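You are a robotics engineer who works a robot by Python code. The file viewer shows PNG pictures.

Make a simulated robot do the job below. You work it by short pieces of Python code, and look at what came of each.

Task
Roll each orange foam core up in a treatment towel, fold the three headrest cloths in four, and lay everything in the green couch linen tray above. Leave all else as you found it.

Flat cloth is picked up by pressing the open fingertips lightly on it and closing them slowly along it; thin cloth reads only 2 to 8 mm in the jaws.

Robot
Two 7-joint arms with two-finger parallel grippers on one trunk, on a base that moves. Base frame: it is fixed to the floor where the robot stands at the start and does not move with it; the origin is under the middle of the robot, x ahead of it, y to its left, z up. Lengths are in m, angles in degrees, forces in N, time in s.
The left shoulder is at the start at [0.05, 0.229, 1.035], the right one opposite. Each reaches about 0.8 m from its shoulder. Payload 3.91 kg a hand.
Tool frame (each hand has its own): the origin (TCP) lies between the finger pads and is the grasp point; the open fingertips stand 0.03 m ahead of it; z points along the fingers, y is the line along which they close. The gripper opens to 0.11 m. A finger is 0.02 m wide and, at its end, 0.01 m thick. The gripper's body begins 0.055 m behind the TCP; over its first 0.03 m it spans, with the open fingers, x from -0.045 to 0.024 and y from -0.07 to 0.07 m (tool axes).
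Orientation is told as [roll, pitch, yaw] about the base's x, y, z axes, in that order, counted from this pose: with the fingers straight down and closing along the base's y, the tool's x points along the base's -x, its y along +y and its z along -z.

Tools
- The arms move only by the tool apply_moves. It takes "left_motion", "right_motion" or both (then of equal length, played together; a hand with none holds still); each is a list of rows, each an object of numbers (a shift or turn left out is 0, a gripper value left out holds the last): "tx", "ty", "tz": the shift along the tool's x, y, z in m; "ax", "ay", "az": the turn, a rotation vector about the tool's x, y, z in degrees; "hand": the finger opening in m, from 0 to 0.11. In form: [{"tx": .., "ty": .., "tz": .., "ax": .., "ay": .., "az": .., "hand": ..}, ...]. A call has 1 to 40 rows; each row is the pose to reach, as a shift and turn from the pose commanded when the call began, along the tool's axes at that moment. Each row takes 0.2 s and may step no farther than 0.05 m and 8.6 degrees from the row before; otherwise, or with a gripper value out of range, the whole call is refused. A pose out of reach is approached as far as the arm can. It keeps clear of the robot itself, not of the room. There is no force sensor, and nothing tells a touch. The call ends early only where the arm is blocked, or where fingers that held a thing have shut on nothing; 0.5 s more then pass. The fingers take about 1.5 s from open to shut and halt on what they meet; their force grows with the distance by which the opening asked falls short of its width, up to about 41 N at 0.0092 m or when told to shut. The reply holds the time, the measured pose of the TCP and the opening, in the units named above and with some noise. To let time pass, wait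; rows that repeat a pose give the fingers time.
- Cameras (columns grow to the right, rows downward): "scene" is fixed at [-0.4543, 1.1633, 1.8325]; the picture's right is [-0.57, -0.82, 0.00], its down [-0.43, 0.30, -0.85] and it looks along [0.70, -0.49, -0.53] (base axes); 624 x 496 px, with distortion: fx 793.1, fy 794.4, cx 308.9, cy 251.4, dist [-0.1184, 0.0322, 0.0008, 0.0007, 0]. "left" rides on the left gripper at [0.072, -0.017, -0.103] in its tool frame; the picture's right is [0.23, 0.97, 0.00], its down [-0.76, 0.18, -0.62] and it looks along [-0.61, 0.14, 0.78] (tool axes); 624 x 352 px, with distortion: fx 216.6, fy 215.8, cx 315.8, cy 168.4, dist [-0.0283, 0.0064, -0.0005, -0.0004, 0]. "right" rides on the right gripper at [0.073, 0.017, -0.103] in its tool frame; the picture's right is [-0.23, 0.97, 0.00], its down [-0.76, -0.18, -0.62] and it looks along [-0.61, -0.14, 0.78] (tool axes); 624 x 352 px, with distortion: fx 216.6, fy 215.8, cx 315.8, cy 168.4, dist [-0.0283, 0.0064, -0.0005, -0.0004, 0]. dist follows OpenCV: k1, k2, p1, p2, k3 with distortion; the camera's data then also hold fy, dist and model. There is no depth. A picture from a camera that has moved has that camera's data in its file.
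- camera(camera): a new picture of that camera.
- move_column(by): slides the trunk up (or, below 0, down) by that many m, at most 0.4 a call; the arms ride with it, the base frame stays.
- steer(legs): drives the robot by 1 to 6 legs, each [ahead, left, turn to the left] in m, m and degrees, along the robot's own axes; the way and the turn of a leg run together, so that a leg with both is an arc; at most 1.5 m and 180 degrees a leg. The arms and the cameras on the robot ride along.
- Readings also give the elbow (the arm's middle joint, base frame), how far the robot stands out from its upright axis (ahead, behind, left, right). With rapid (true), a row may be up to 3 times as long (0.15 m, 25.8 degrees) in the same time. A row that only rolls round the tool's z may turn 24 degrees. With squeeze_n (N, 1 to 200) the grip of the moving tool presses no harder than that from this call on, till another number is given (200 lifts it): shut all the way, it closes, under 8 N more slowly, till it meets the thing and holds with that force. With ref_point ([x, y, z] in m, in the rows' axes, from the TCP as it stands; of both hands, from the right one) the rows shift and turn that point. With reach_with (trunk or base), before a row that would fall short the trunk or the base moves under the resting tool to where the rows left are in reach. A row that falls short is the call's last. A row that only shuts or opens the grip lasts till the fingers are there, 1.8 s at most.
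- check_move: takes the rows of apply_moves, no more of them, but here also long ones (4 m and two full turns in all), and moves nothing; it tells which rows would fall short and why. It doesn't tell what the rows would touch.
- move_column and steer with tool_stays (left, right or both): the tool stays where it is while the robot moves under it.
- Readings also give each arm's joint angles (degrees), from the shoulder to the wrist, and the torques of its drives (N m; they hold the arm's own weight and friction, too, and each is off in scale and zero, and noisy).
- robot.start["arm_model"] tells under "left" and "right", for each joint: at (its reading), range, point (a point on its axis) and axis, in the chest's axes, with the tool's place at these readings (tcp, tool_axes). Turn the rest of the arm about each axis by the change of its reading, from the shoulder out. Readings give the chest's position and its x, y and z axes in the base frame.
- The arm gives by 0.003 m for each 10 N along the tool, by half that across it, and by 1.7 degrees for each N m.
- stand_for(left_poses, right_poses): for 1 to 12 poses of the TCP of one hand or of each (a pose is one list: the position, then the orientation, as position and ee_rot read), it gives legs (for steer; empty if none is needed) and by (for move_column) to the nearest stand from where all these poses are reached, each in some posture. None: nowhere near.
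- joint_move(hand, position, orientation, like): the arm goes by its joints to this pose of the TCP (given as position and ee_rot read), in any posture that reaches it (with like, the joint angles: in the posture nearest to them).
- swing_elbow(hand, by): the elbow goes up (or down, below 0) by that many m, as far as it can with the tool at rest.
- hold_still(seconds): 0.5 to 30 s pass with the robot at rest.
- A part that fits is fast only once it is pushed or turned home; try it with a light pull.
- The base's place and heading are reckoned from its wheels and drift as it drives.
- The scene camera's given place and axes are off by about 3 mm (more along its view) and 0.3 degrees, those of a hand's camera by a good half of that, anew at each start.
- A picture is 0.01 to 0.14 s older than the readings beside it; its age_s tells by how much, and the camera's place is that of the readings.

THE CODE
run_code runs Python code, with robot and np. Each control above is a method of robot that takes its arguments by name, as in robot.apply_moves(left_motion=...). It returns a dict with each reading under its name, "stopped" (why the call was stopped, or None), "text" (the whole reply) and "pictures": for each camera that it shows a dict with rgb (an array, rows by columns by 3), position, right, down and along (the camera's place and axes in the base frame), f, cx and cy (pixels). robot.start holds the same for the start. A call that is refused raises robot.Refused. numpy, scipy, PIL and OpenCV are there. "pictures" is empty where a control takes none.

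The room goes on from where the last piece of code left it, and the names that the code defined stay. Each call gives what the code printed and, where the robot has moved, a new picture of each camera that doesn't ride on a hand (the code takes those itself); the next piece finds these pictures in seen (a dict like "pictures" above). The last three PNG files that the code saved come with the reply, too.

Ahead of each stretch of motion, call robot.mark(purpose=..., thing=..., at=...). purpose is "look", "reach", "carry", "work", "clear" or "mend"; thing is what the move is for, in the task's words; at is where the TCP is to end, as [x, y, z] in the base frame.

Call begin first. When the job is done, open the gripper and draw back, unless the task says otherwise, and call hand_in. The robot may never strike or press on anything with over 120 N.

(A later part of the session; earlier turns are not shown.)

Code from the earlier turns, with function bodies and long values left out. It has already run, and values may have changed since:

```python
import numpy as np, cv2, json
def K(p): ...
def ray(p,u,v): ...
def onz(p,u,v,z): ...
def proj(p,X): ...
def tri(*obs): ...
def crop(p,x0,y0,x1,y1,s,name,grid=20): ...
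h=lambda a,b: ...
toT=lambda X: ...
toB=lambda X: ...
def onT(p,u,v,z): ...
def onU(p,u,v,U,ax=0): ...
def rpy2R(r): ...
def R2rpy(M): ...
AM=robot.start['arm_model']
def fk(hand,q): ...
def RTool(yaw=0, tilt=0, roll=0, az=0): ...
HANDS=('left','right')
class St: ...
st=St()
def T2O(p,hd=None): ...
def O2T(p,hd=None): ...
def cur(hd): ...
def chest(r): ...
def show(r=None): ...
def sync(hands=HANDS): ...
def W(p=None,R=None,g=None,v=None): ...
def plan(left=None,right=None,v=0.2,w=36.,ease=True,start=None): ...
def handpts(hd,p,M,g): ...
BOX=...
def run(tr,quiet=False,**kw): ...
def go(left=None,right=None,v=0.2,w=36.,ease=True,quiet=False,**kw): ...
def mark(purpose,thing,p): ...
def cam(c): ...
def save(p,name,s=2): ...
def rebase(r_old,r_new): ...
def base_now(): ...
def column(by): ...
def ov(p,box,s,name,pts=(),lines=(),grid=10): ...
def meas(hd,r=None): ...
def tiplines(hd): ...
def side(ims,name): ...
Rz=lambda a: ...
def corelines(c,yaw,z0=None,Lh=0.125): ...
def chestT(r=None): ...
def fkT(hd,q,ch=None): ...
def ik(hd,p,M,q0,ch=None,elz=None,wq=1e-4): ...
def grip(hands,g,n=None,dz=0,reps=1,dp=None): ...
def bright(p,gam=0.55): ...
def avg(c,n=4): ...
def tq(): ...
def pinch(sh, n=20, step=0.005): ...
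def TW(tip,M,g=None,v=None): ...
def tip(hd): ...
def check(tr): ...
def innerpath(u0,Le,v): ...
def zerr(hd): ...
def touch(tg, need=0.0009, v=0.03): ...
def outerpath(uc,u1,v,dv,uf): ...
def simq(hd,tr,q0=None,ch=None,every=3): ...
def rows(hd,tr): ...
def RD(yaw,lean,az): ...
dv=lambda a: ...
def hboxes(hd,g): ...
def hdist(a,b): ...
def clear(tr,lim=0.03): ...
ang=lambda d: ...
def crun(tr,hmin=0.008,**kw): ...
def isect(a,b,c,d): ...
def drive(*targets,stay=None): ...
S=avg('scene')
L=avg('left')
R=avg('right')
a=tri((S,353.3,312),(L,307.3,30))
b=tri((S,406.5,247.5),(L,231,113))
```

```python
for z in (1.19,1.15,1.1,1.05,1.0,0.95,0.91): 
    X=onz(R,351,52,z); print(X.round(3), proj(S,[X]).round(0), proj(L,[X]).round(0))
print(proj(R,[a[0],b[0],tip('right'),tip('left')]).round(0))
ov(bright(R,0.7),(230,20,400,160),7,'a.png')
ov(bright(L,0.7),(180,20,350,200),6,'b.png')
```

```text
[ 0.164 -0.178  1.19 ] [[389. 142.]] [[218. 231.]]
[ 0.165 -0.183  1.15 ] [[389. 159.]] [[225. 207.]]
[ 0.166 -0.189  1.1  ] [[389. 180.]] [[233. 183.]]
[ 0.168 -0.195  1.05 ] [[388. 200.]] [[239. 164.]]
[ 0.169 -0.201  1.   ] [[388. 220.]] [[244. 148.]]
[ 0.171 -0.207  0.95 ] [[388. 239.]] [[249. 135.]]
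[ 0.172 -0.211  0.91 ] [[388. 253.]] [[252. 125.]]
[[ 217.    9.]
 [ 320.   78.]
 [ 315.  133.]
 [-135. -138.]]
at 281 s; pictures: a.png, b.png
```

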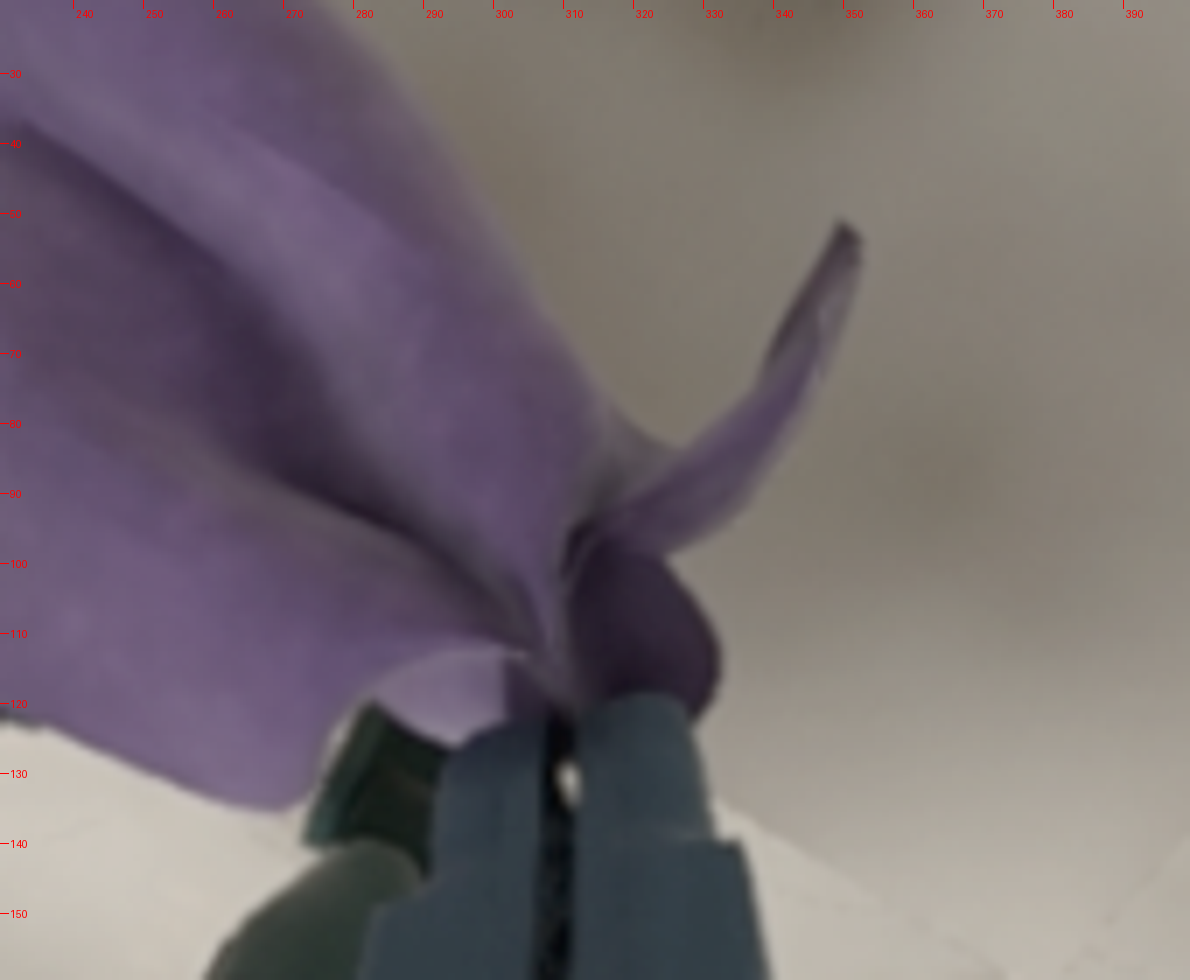

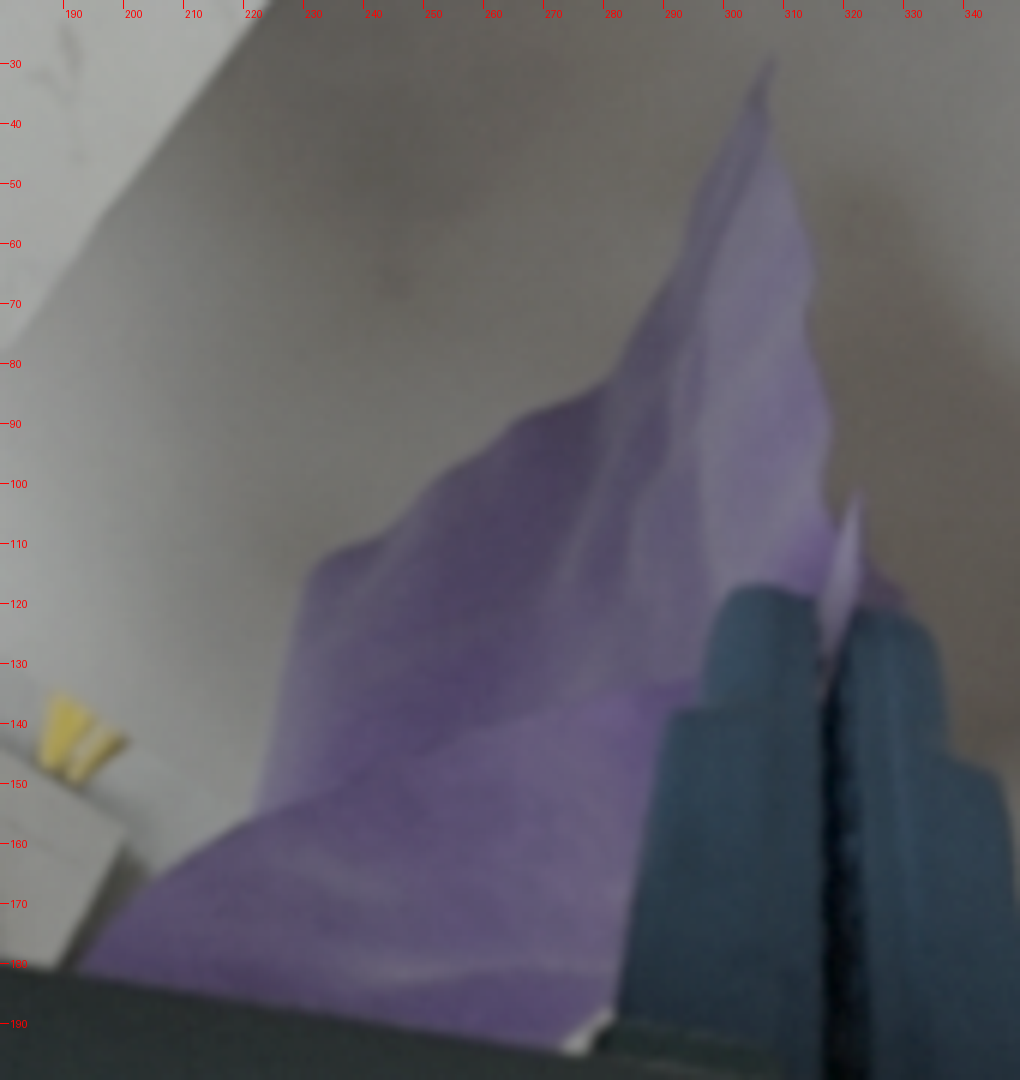

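```python
c,A=chestT(); print(c)
for hd in HANDS:
    print(hd, np.round(AM[hd]['range']).tolist()); print(fkT(hd,np.array(st.r[hd+'_joint angles'],float))[2].round(3))
vc=-0.075; hw=0.123
for u,z,ln in [(-0.02,1.14,15),(-0.02,1.14,5),(0.0,1.14,10),(-0.03,1.14,25)]:
    tr=plan(left=[TW((u,vc+hw,z),RD(-52,ln,180)),TW((u,vc+hw,z-0.12),RD(-52,ln,180))],right=[TW((u,vc-hw,z),RD(-135,ln,180)),TW((u,vc-hw,z-0.12),RD(-135,ln,180))])
    print(u,z,ln); check(tr)
    for hd in HANDS: simq(hd,tr,every=4)
```

```text
[-0.2762 -0.1014  1.2785]
left [[-66.0, 170.0], [-23.0, 147.0], [-147.0, 147.0], [2.0, 144.0], [-164.0, 164.0], [-115.0, 115.0], [-172.0, 172.0]]
[[-0.247  0.068  1.279]
 [-0.255  0.132  1.279]
 [-0.203  0.19   1.329]
 [-0.068  0.312  1.449]
 [-0.007  0.235  1.448]
 [ 0.088  0.056  1.422]
 [ 0.094  0.051  1.368]]
right [[-66.0, 170.0], [-23.0, 147.0], [-147.0, 147.0], [2.0, 144.0], [-164.0, 164.0], [-115.0, 115.0], [-172.0, 172.0]]
[[-0.206 -0.258  1.278]
 [-0.198 -0.322  1.278]
 [-0.136 -0.38   1.317]
 [ 0.021 -0.498  1.412]
 [ 0.059 -0.408  1.421]
 [ 0.103 -0.208  1.421]
 [ 0.108 -0.203  1.366]]
-0.02 1.14 15
rows 8 clear {}
every row is in reach
   0 [132, 35, -110, 114, 122, -76, 12] 0.0 [-0.07  0.32  1.45]
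   4 [125, 34, -116, 127, 126, -74, 18] 0.0 [-0.05  0.32  1.42]
   7 [114, 30, -125, 127, 111, -63, 22] 0.0 [-0.02  0.3   1.38]
   0 [126, 45, -102, 120, -64, 84, 35] 0.0 [ 0.02 -0.5   1.41]
   4 [118, 44, -108, 132, -59, 78, 43] 0.0 [ 0.04 -0.49  1.38]
   7 [106, 41, -118, 132, -76, 68, 46] 0.0 [ 0.06 -0.48  1.34]
-0.02 1.14 5
rows 8 clear {}
every row is in reach
   0 [132, 35, -110, 115, 121, -75, 13] 0.0 [-0.08  0.32  1.45]
   4 [130, 35, -116, 134, 119, -69, 26] 0.0 [-0.07  0.32  1.44]
   7 [118, 30, -127, 135, 99, -58, 34] 0.0 [-0.02  0.3   1.4 ]
   0 [126, 45, -102, 121, -65, 83, 36] 0.0 [ 0.02 -0.5   1.41]
   4 [122, 43, -107, 139, -66, 76, 51] 0.0 [ 0.03 -0.49  1.4 ]
   7 [109, 39, -119, 140, -88, 67, 57] 0.0 [ 0.06 -0.47  1.35]
0.0 1.14 10
rows 8 clear {}
every row is in reach
   0 [132, 34, -111, 114, 122, -76, 12] 0.0 [-0.07  0.32  1.45]
   4 [126, 34, -117, 127, 121, -72, 19] 0.0 [-0.05  0.32  1.43]
   7 [115, 30, -126, 127, 107, -61, 24] 0.0 [-0.02  0.3   1.39]
   0 [126, 44, -103, 120, -64, 84, 35] 0.0 [ 0.02 -0.5   1.41]
   4 [118, 43, -109, 132, -64, 78, 44] 0.0 [ 0.04 -0.49  1.38]
   7 [107, 41, -118, 132, -81, 68, 47] 0.0 [ 0.06 -0.48  1.34]
-0.03 1.14 25
rows 9 clear {}
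every row is in reach
   0 [131, 34, -110, 113, 123, -77, 11] 0.0 [-0.07  0.32  1.45]
   4 [124, 34, -114, 122, 136, -82, 14] 0.0 [-0.05  0.32  1.42]
   8 [110, 29, -124, 121, 120, -68, 15] 0.0 [-0.01  0.3   1.37]
   8 [110, 29, -124, 121, 120, -68, 15] 0.0 [-0.01  0.3   1.37]
   0 [126, 44, -102, 119, -63, 84, 34] 0.0 [ 0.02 -0.5   1.41]
   4 [117, 44, -106, 127, -48, 83, 38] 0.0 [ 0.04 -0.5   1.38]
   8 [103, 41, -117, 127, -67, 71, 37] 0.0 [ 0.07 -0.48  1.32]
   8 [103, 41, -117, 127, -67, 71, 37] 0.0 [ 0.07 -0.48  1.32]
at 282 s; pictures: scene
```

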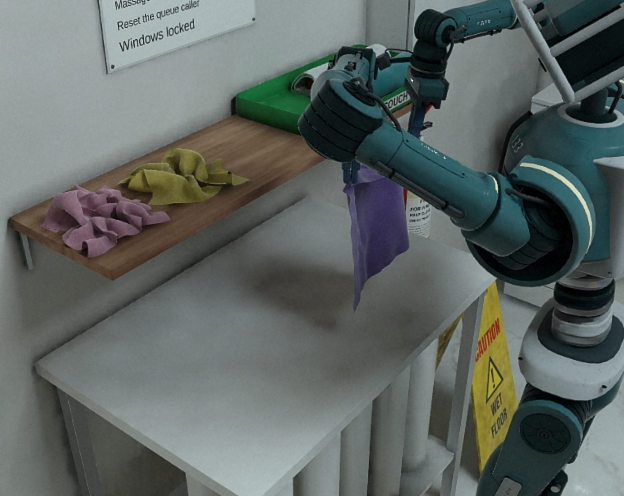

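```python
vc=-0.075; hw=0.124
tr=plan(left=[TW((-0.03,vc+hw,1.15),RD(-55,22,180))],right=[TW((-0.03,vc-hw,1.15),RD(-128,22,180))],v=0.12,w=25)
mark('work','purple headrest cloth',tr['right'][-1][0])
crun(tr)
def look3(gam=0.7,box=None,s=4):
    global S,L,R
    S=avg('scene',3);L=avg('left',2);R=avg('right',2)
    if box is None: save(S,'a.png')
    else: ov(S,box,s,'a.png')
    save(bright(L,gam),'b.png');save(bright(R,gam),'c.png')
look3(box=(330,150,530,400),s=4)
```

```text
rows 7 clear {}
every row is in reach
t 283.5 stopped None | chest T [-0.276 -0.101  1.278] hdg 7.2 out [0.4, 0.3, 0.46, 0.5]
  left [-0.0189  0.0486  1.1776] err mm [-0.1 -0.4 -0.2] deg [ 0.1  0.3 -0.2] w 0.0022 q [125, 34, -113, 122, 135, -82, 12] elb [-0.06  0.32  1.42]
  right [-0.0193 -0.1985  1.1767] err mm [-0.5  0.5 -1.1] deg [-0.2 -0.   0.2] w 0.0018 q [118, 44, -104, 128, -49, 84, 33] elb [ 0.04 -0.5   1.38]
at 284 s; pictures: scene, a.png, b.png, c.png
```

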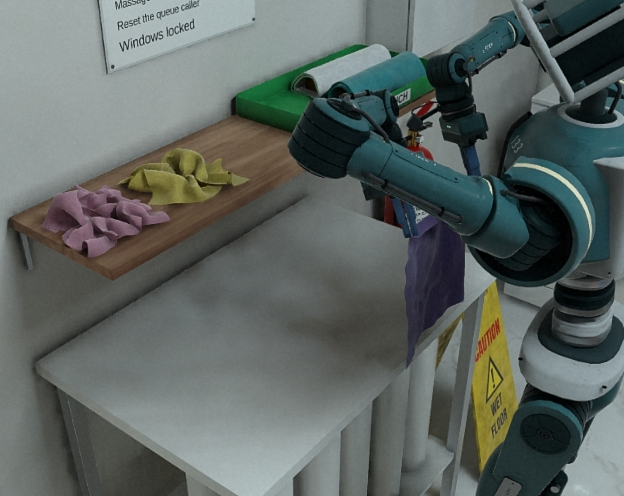

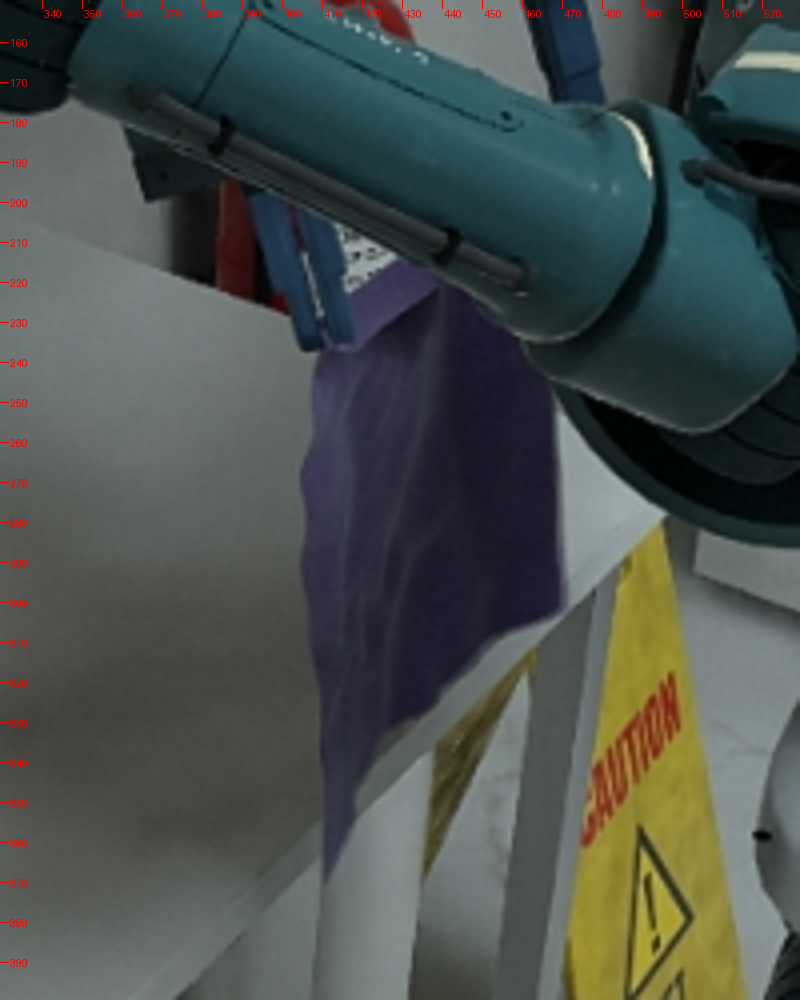

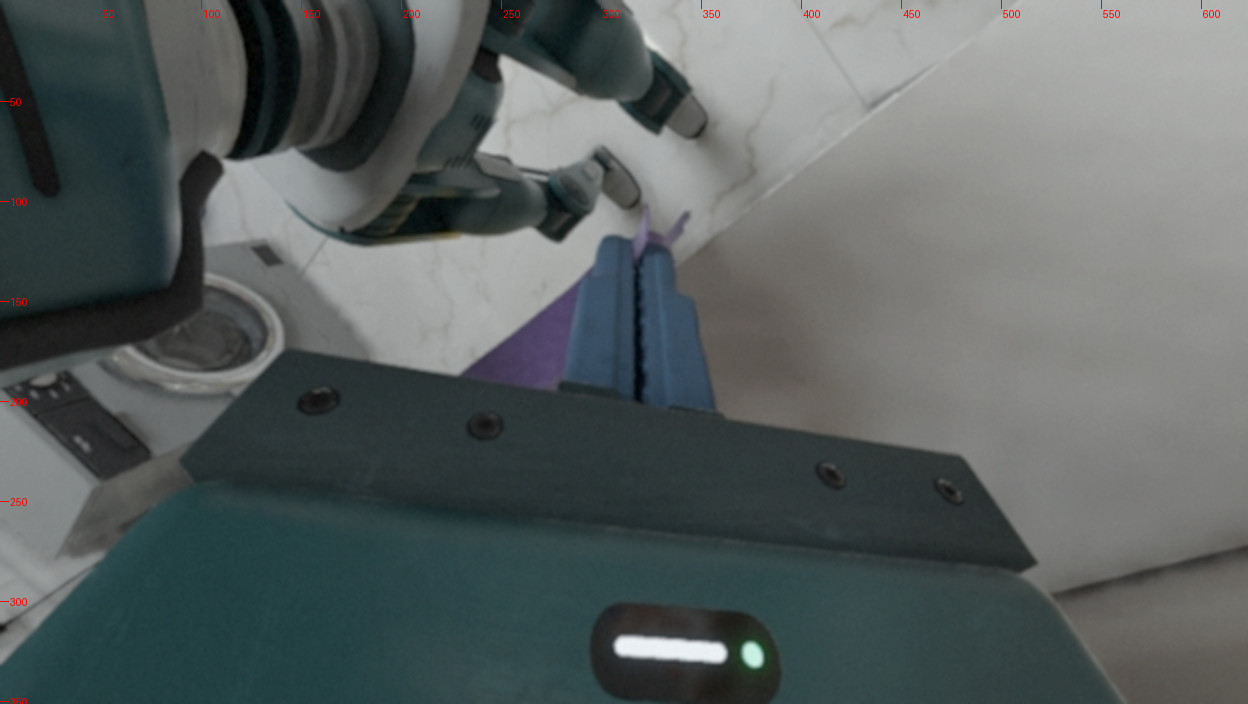

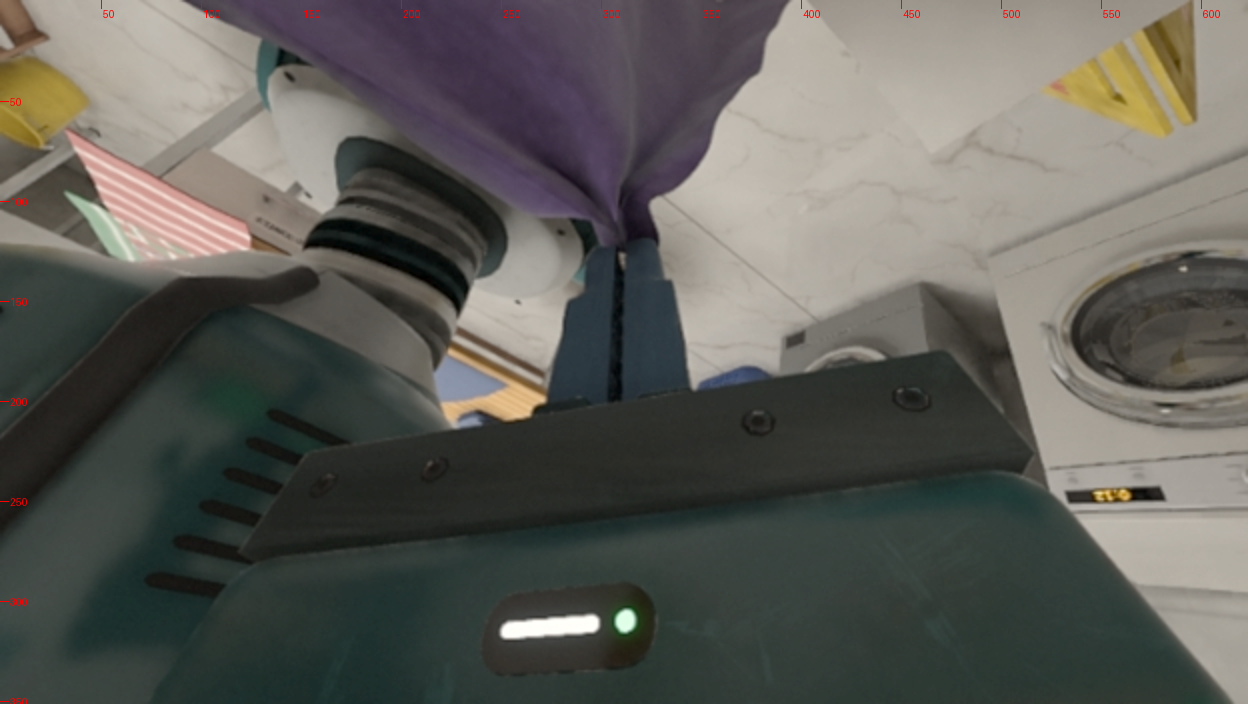

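```python
def onu(p,x,y,u):
    o,d=ray(p,x,y); return o+d*(u-o[0])/d[0]
for px in [(411,369),(424,333),(452,308),(469,302)]:
    print(px,[onu(S,*px,u).round(3).tolist() for u in (-0.05,-0.03,-0.01,0.01)])
for px in [(395,0),(381,34),(356,58),(348,86)]:
    print(px,[onz(R,*px,z).round(3).tolist() for z in (1.1,1.0,0.9,0.86)])
print([onz(L,344,106,z).round(3).tolist() for z in (1.1,1.0,0.9,0.86)])
```

```text
(411, 369) [[-0.05, 0.047, 0.867], [-0.03, 0.01, 0.831], [-0.01, -0.028, 0.796], [0.01, -0.065, 0.76]]
(424, 333) [[-0.05, 0.009, 0.928], [-0.03, -0.03, 0.895], [-0.01, -0.069, 0.862], [0.01, -0.108, 0.828]]
(452, 308) [[-0.05, -0.099, 0.923], [-0.03, -0.142, 0.89], [-0.01, -0.185, 0.856], [0.01, -0.228, 0.823]]
(469, 302) [[-0.05, -0.177, 0.894], [-0.03, -0.222, 0.859], [-0.01, -0.268, 0.825], [0.01, -0.314, 0.79]]
(395, 0) [[0.043, -0.187, 1.1], [0.022, -0.21, 1.0], [0.002, -0.234, 0.9], [-0.006, -0.243, 0.86]]
(381, 34) [[0.026, -0.195, 1.1], [-0.005, -0.224, 1.0], [-0.037, -0.253, 0.9], [-0.05, -0.265, 0.86]]
(356, 58) [[0.005, -0.195, 1.1], [-0.041, -0.224, 1.0], [-0.088, -0.253, 0.9], [-0.106, -0.264, 0.86]]
(348, 86) [[-0.015, -0.206, 1.1], [-0.075, -0.243, 1.0], [-0.134, -0.28, 0.9], [-0.158, -0.294, 0.86]]
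[[-0.032, 0.067, 1.1], [-0.033, 0.051, 1.0], [-0.034, 0.035, 0.9], [-0.035, 0.028, 0.86]]
at 284 s; pictures: none, as the robot has not moved
```

```python
def pair(u,z,lean,vc_=None,hw_=None,yl=-55,yr=-128,v=None):
    vc_=vc if vc_ is None else vc_; hw_=hw if hw_ is None else hw_
    return TW((u,vc_+hw_,z),RD(yl,lean,0),v=v),TW((u,vc_-hw_,z),RD(yr,lean,0),v=v)
def pplan(ps,**kw): return plan(left=[p[0] for p in ps],right=[p[1] for p in ps],**kw)
tr=pplan([pair(-0.046,1.12,-25,v=0.08),pair(-0.04,1.04,-22),pair(0.0,0.985,-14),pair(0.10,0.945,0),pair(0.245,0.935,16)],v=0.13,w=25)
mark('work','purple headrest cloth',tr['right'][-1][0])
crun(tr)
look3(box=(250,200,500,420),s=4)
```

```text
rows 18 clear {('left', 'body', 'shelf'): (0.0247, 17), ('right', 'cam', 'shelf'): (0.0141, 17)}
every row is in reach
t 287.9 stopped None | chest T [-0.276 -0.101  1.278] hdg 7.2 out [0.57, 0.3, 0.39, 0.45]
  left [0.2369 0.0485 0.9645] err mm [ 0.1 -0.5  0.7] deg [-0.2  0.4 -0.2] w 0.0022 q [96, 20, -123, 88, 81, -52, 12] elb [0.03 0.26 1.3 ]
  right [ 0.2366 -0.1987  0.9645] err mm [-0.1  0.3  0.7] deg [ 0.1 -0.3  0.4] w 0.0018 q [97, 32, -124, 97, -106, 55, 28] elb [ 0.09 -0.44  1.3 ]
at 288 s; pictures: scene, a.png, b.png, c.png
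```

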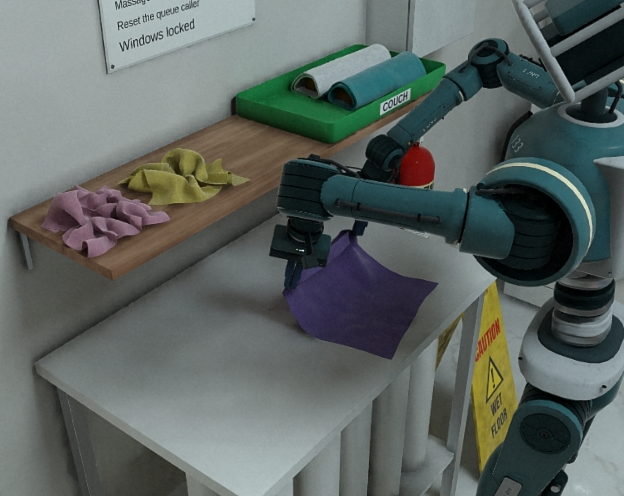

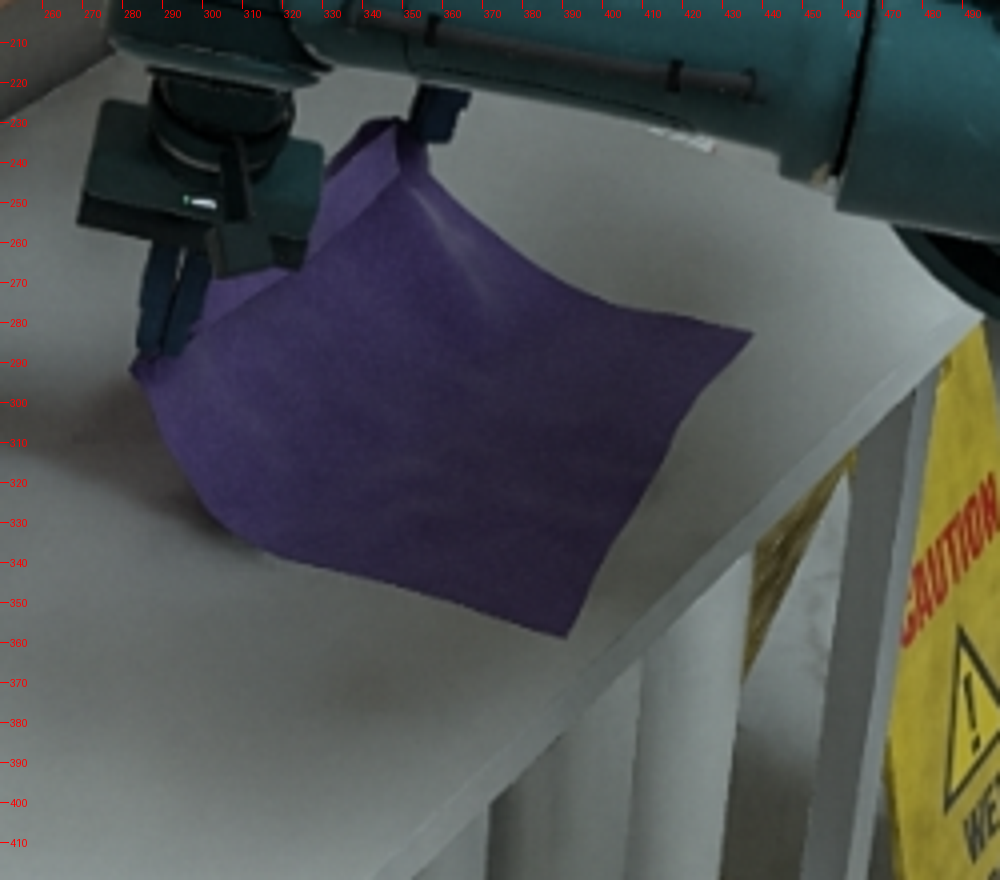

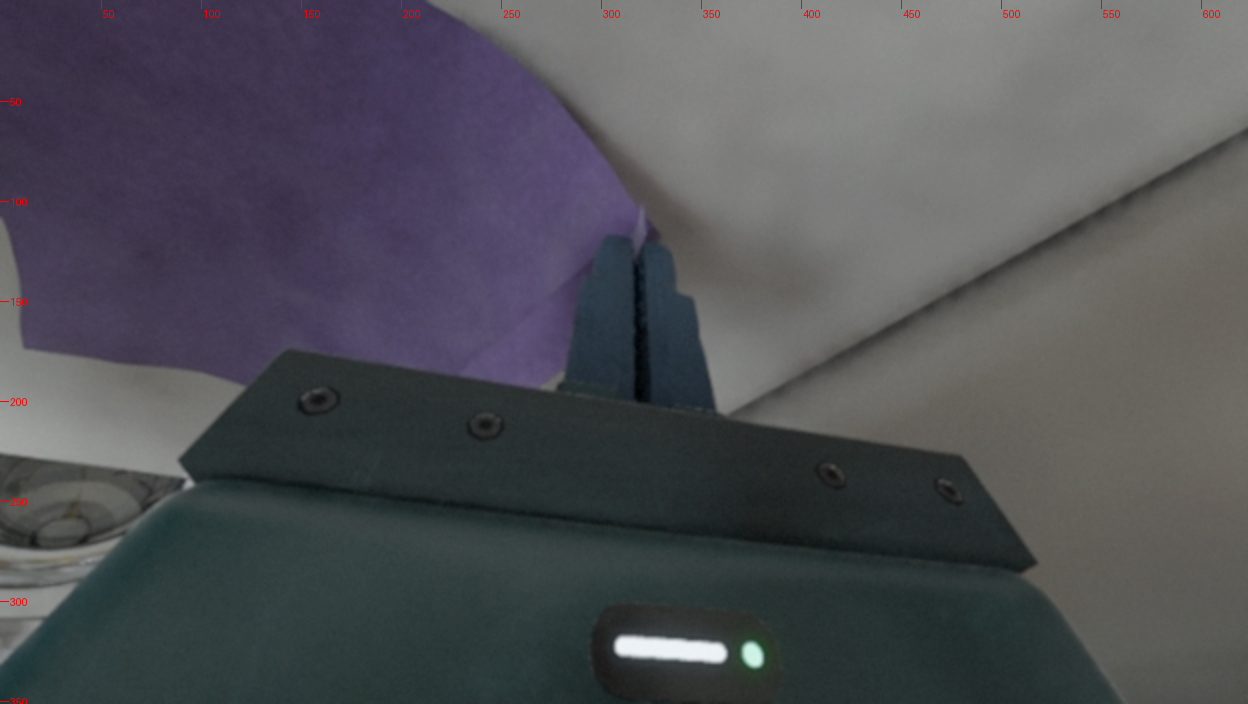

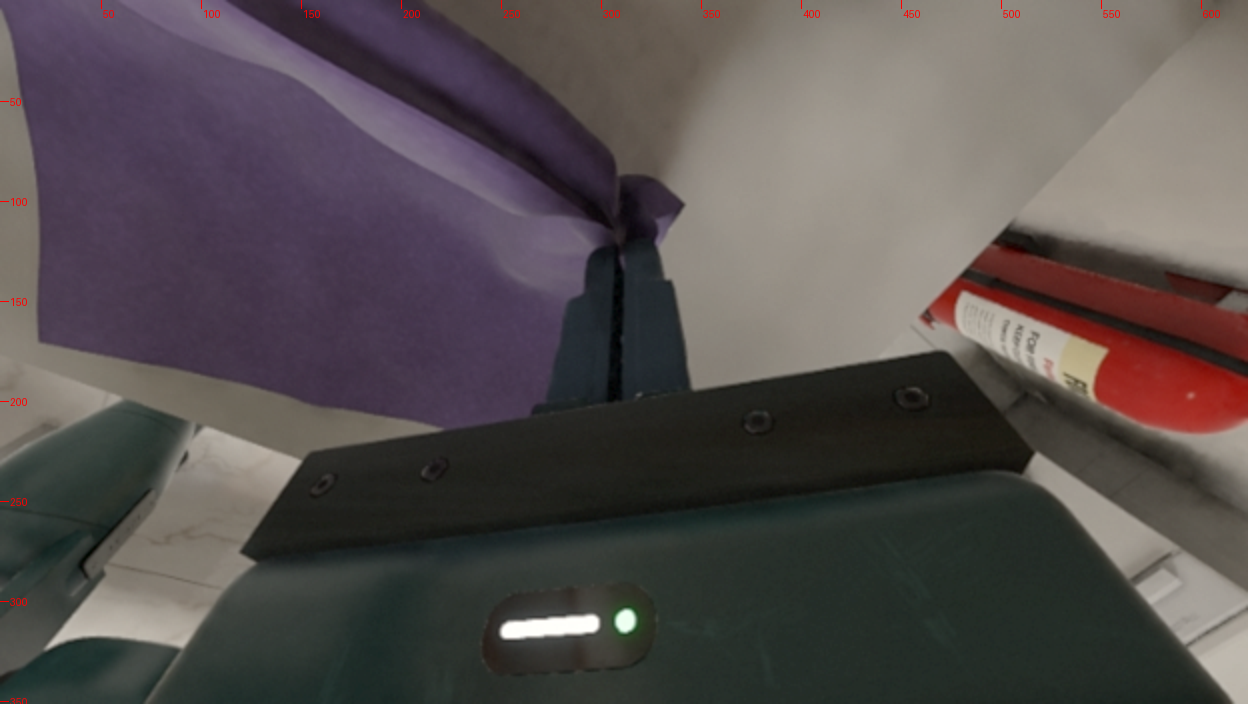

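```python
zc=0.829
print('S left',onz(S,390.9,358.6,zc).round(4),'R cam',onz(R,19,170,zc).round(4))
print('S right',onz(S,437.4,282.2,zc).round(4),'L cam',onz(L,11,173,zc).round(4))
for px in [(401,337),(412,320),(419,305),(425,296),(355,347.5),(320,339),(418,278),(402,275)]: print(px,onz(S,*px,zc).round(3))
ov(S,(320,215,380,265),14,'a.png'); ov(bright(R,0.6),(220,40,380,170),7,'b.png')
```

```text
S left [0.0195 0.0045 0.829 ] R cam [0.0187 0.0014 0.829 ]
S right [ 0.0815 -0.288   0.829 ] L cam [ 0.0876 -0.2839  0.829 ]
(401, 337) [ 0.04  -0.067  0.829]
(412, 320) [ 0.053 -0.13   0.829]
(419, 305) [ 0.069 -0.186  0.829]
(425, 296) [ 0.076 -0.224  0.829]
(355, 347.5) [0.096 0.019 0.829]
(320, 339) [0.168 0.04  0.829]
(418, 278) [ 0.125 -0.276  0.829]
(402, 275) [ 0.161 -0.264  0.829]
at 288 s; pictures: a.png, b.png
```

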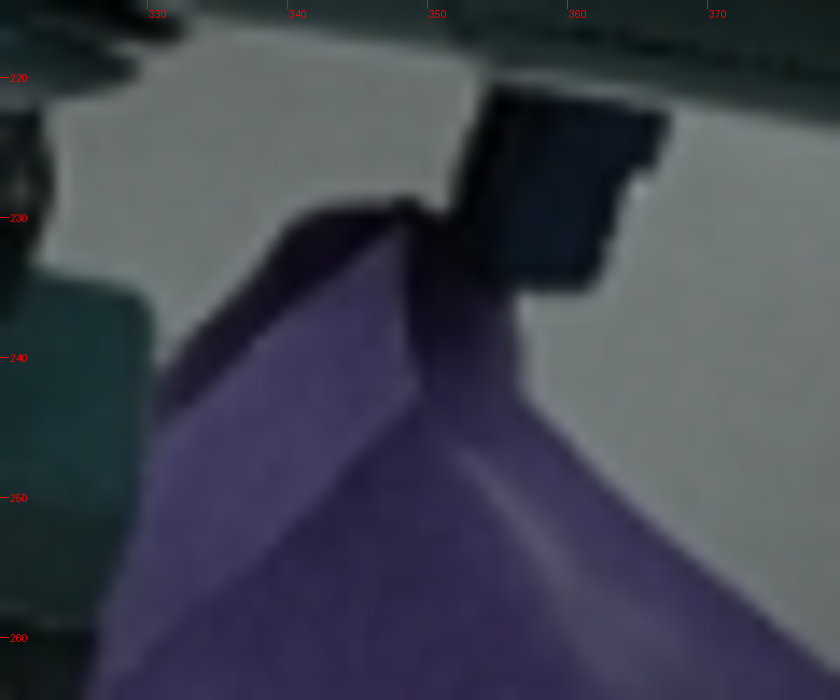

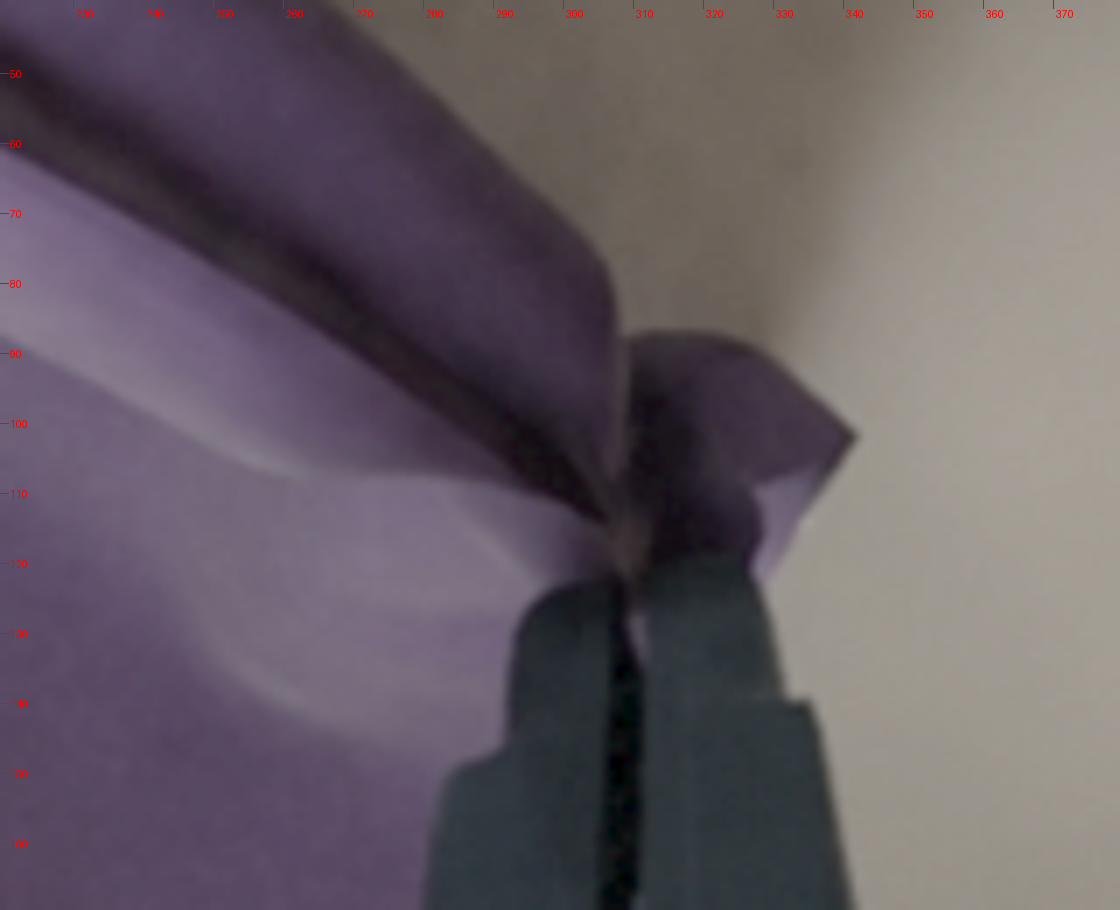

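```python
C0=np.array([0.0195,0.0045]); C1=np.array([0.083,-0.287]); e2=(C1-C0)/np.linalg.norm(C1-C0); e1=np.array([-e2[1],e2[0]]); th=np.degrees(np.arctan2(e1[1],e1[0])); print(e1,e2,th)
def CP(s,t,hh): return np.r_[C0+s*e1+t*e2,zc+hh]
def CL(s,t,hh,lean,yaw=-52,**k): return TW(CP(s,t,hh),RD(yaw+th,lean,th),**k)
def CR(s,t,hh,lean,yaw=-135,**k): return TW(CP(s,t,hh),RD(yaw+th,lean,th),**k)
for hd in HANDS: d=tip(hd)[:2]-C0; print(hd,d@e1,d@e2)
tr=plan(left=[CL(0.16,0.006,0.125,0),CL(0.085,0.010,0.105,-18)],right=[CR(0.15,0.248,0.10,0),CR(0.105,0.252,0.082,-18)],v=0.1,w=25)
mark('work','purple headrest cloth',tr['right'][-1][0])
crun(tr)
look3(box=(290,200,470,400),s=5)
```

```text
[0.9771 0.2128] [ 0.2128 -0.9771] 12.289252128359703
left 0.22980448053917332 0.004516716077050928
right 0.1770183990687478 0.24683392471687823
rows 10 clear {('left', 'body', 'shelf'): (0.0207, 1), ('right', 'cam', 'shelf'): (0.0157, 0), ('right', 'wrist', 'shelf'): (0.0044, 8), ('right', 'wrist', 'trayF'): (0.0225, 7)}
every row is in reach
t 290.6 stopped None | chest T [-0.276 -0.101  1.278] hdg 7.2 out [0.57, 0.3, 0.39, 0.44]
  left [0.1135 0.0138 0.9628] err mm [-0.2 -1.   0.3] deg [-0.2 -0.  -0.1] w 0.0022 q [91, 20, -116, 90, 110, -70, 15] elb [0.03 0.26 1.28]
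  right [ 0.1845 -0.2163  0.9395] err mm [-0.3  1.1 -0. ] deg [ 0.4 -0.2  0.2] w 0.0018 q [89, 28, -120, 79, -71, 73, -6] elb [ 0.1  -0.42  1.26]
at 291 s; pictures: scene, a.png, b.png, c.png
```

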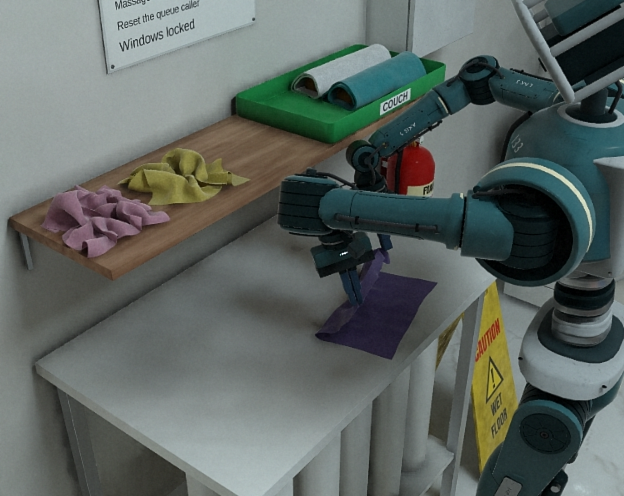

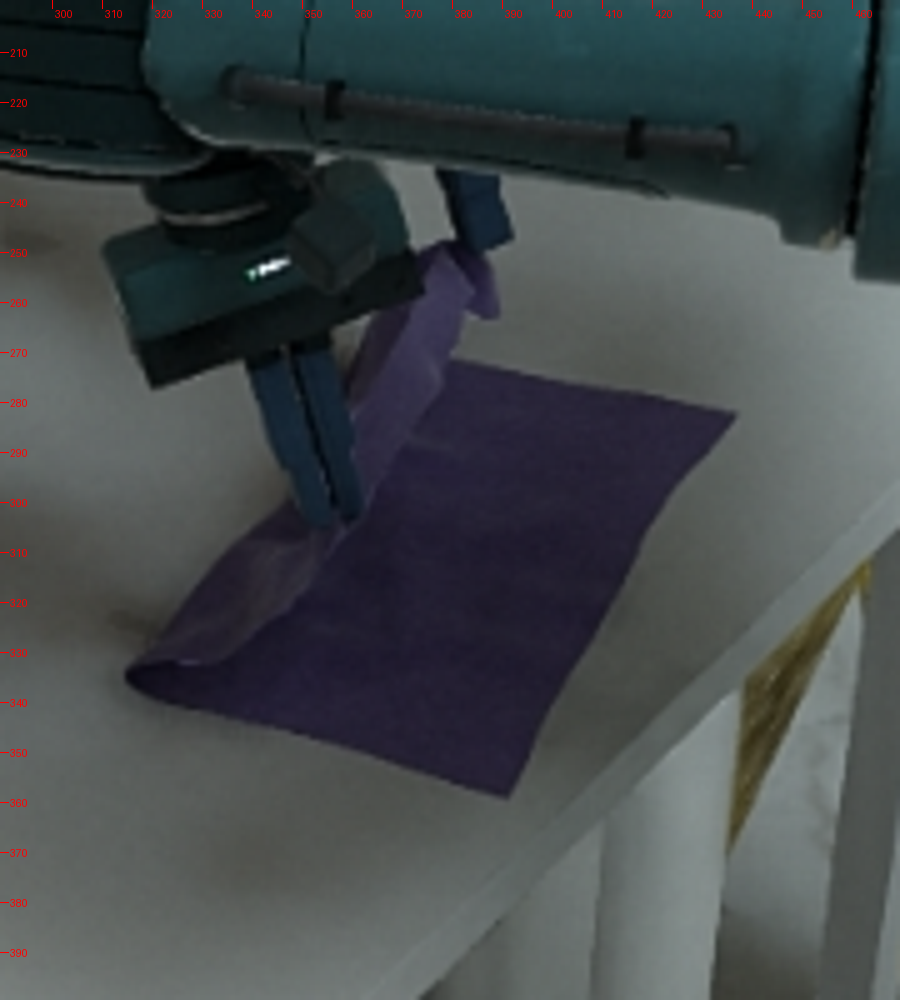

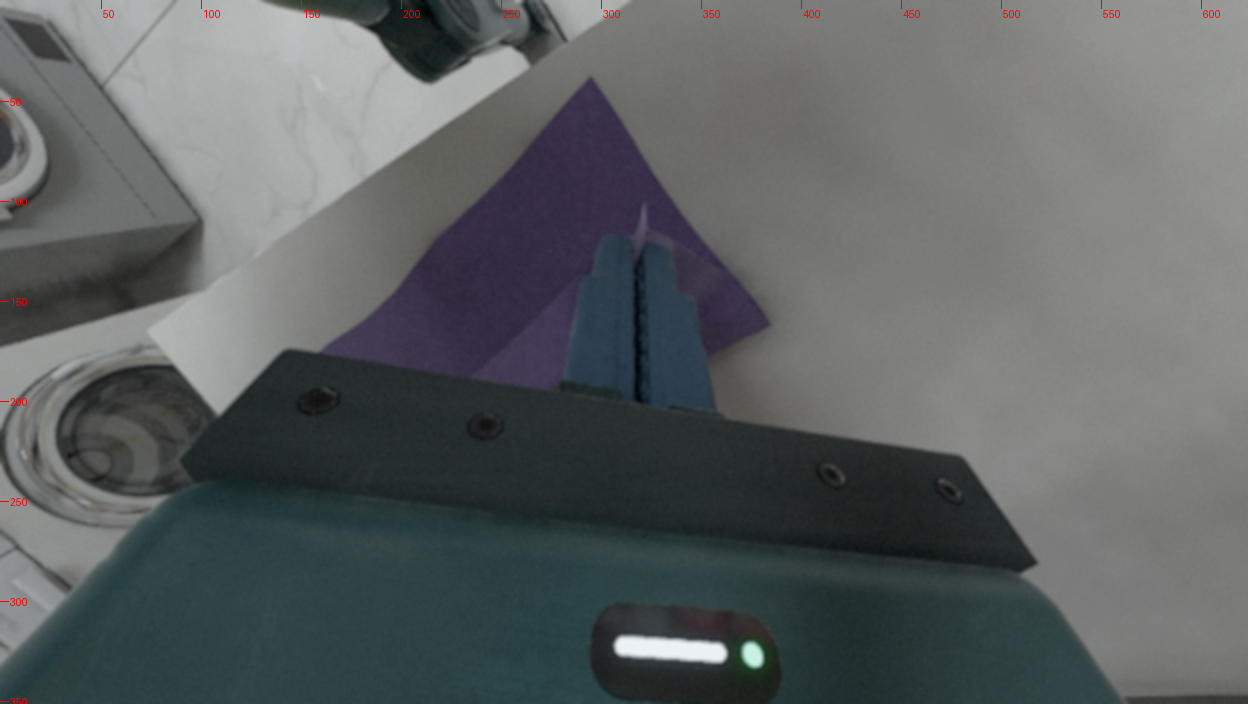

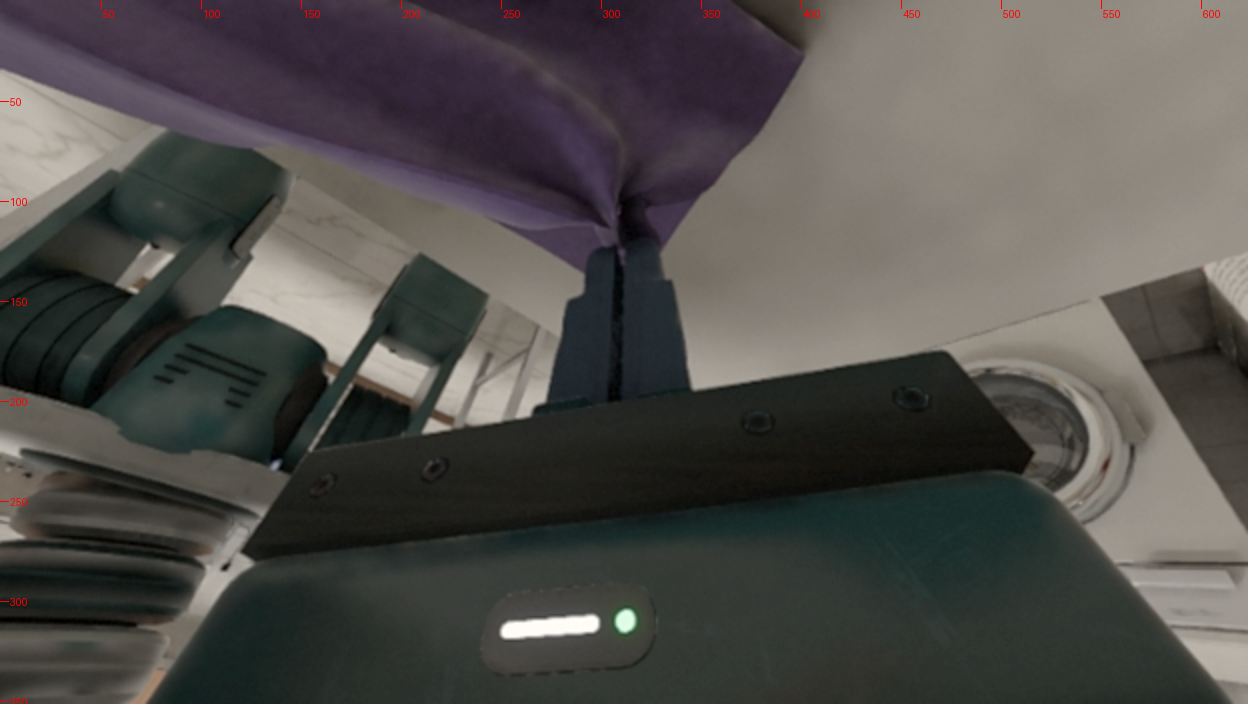

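```python
def oncurve(p1,px,p2,curve,zs=np.arange(0.83,0.96,0.0005)):
    X=np.array([onz(p1,*px,z) for z in zs]); P=proj(p2,X); c=np.array(curve,float); D=np.vstack([np.linspace(a,b,60) for a,b in zip(c,c[1:])])
    d=np.linalg.norm(P[:,None]-D[None],axis=2).min(1); i=d.argmin(); return X[i],d[i]
def CC(X): d=np.array(X[:2])-C0; return np.array([d@e1,d@e2,X[2]-zc]).round(3)
cv=[(300,114),(280,116),(250,112),(200,97),(150,82),(100,68),(50,55),(0,35)]
for px in [(384,259),(381.5,264),(378,276),(372,286),(365,297)]:
    X,d=oncurve(S,px,R,cv); print(px,CC(X),round(d,1))
print('fold L',CC(onz(L,385,161,zc+0.008)),'corner L',CC(onz(L,295,38,zc)),'fold R',CC(onz(R,401,26,zc+0.008)), 'scene fold',CC(onz(S,314.5,335,zc+0.008)))
ov(S,(355,235,405,305),14,'a.png',lines=tiplines('right')); ov(bright(R,0.55),(180,20,420,170),5,'b.png'); ov(bright(L,0.6),(220,20,400,200),5,'c.png')
```

```text
(384, 259) [0.099 0.212 0.084] 0.2
(381.5, 264) [0.094 0.183 0.09 ] 0.3
(378, 276) [0.082 0.131 0.094] 0.5
(372, 286) [0.078 0.083 0.099] 3.0
(365, 297) [0.087 0.072 0.076] 53.1
fold L [ 0.167 -0.004  0.008] corner L [0.002 0.002 0.   ] fold R [0.169 0.271 0.008] scene fold [ 0.164 -0.005  0.008]
at 291 s; pictures: a.png, b.png, c.png
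```

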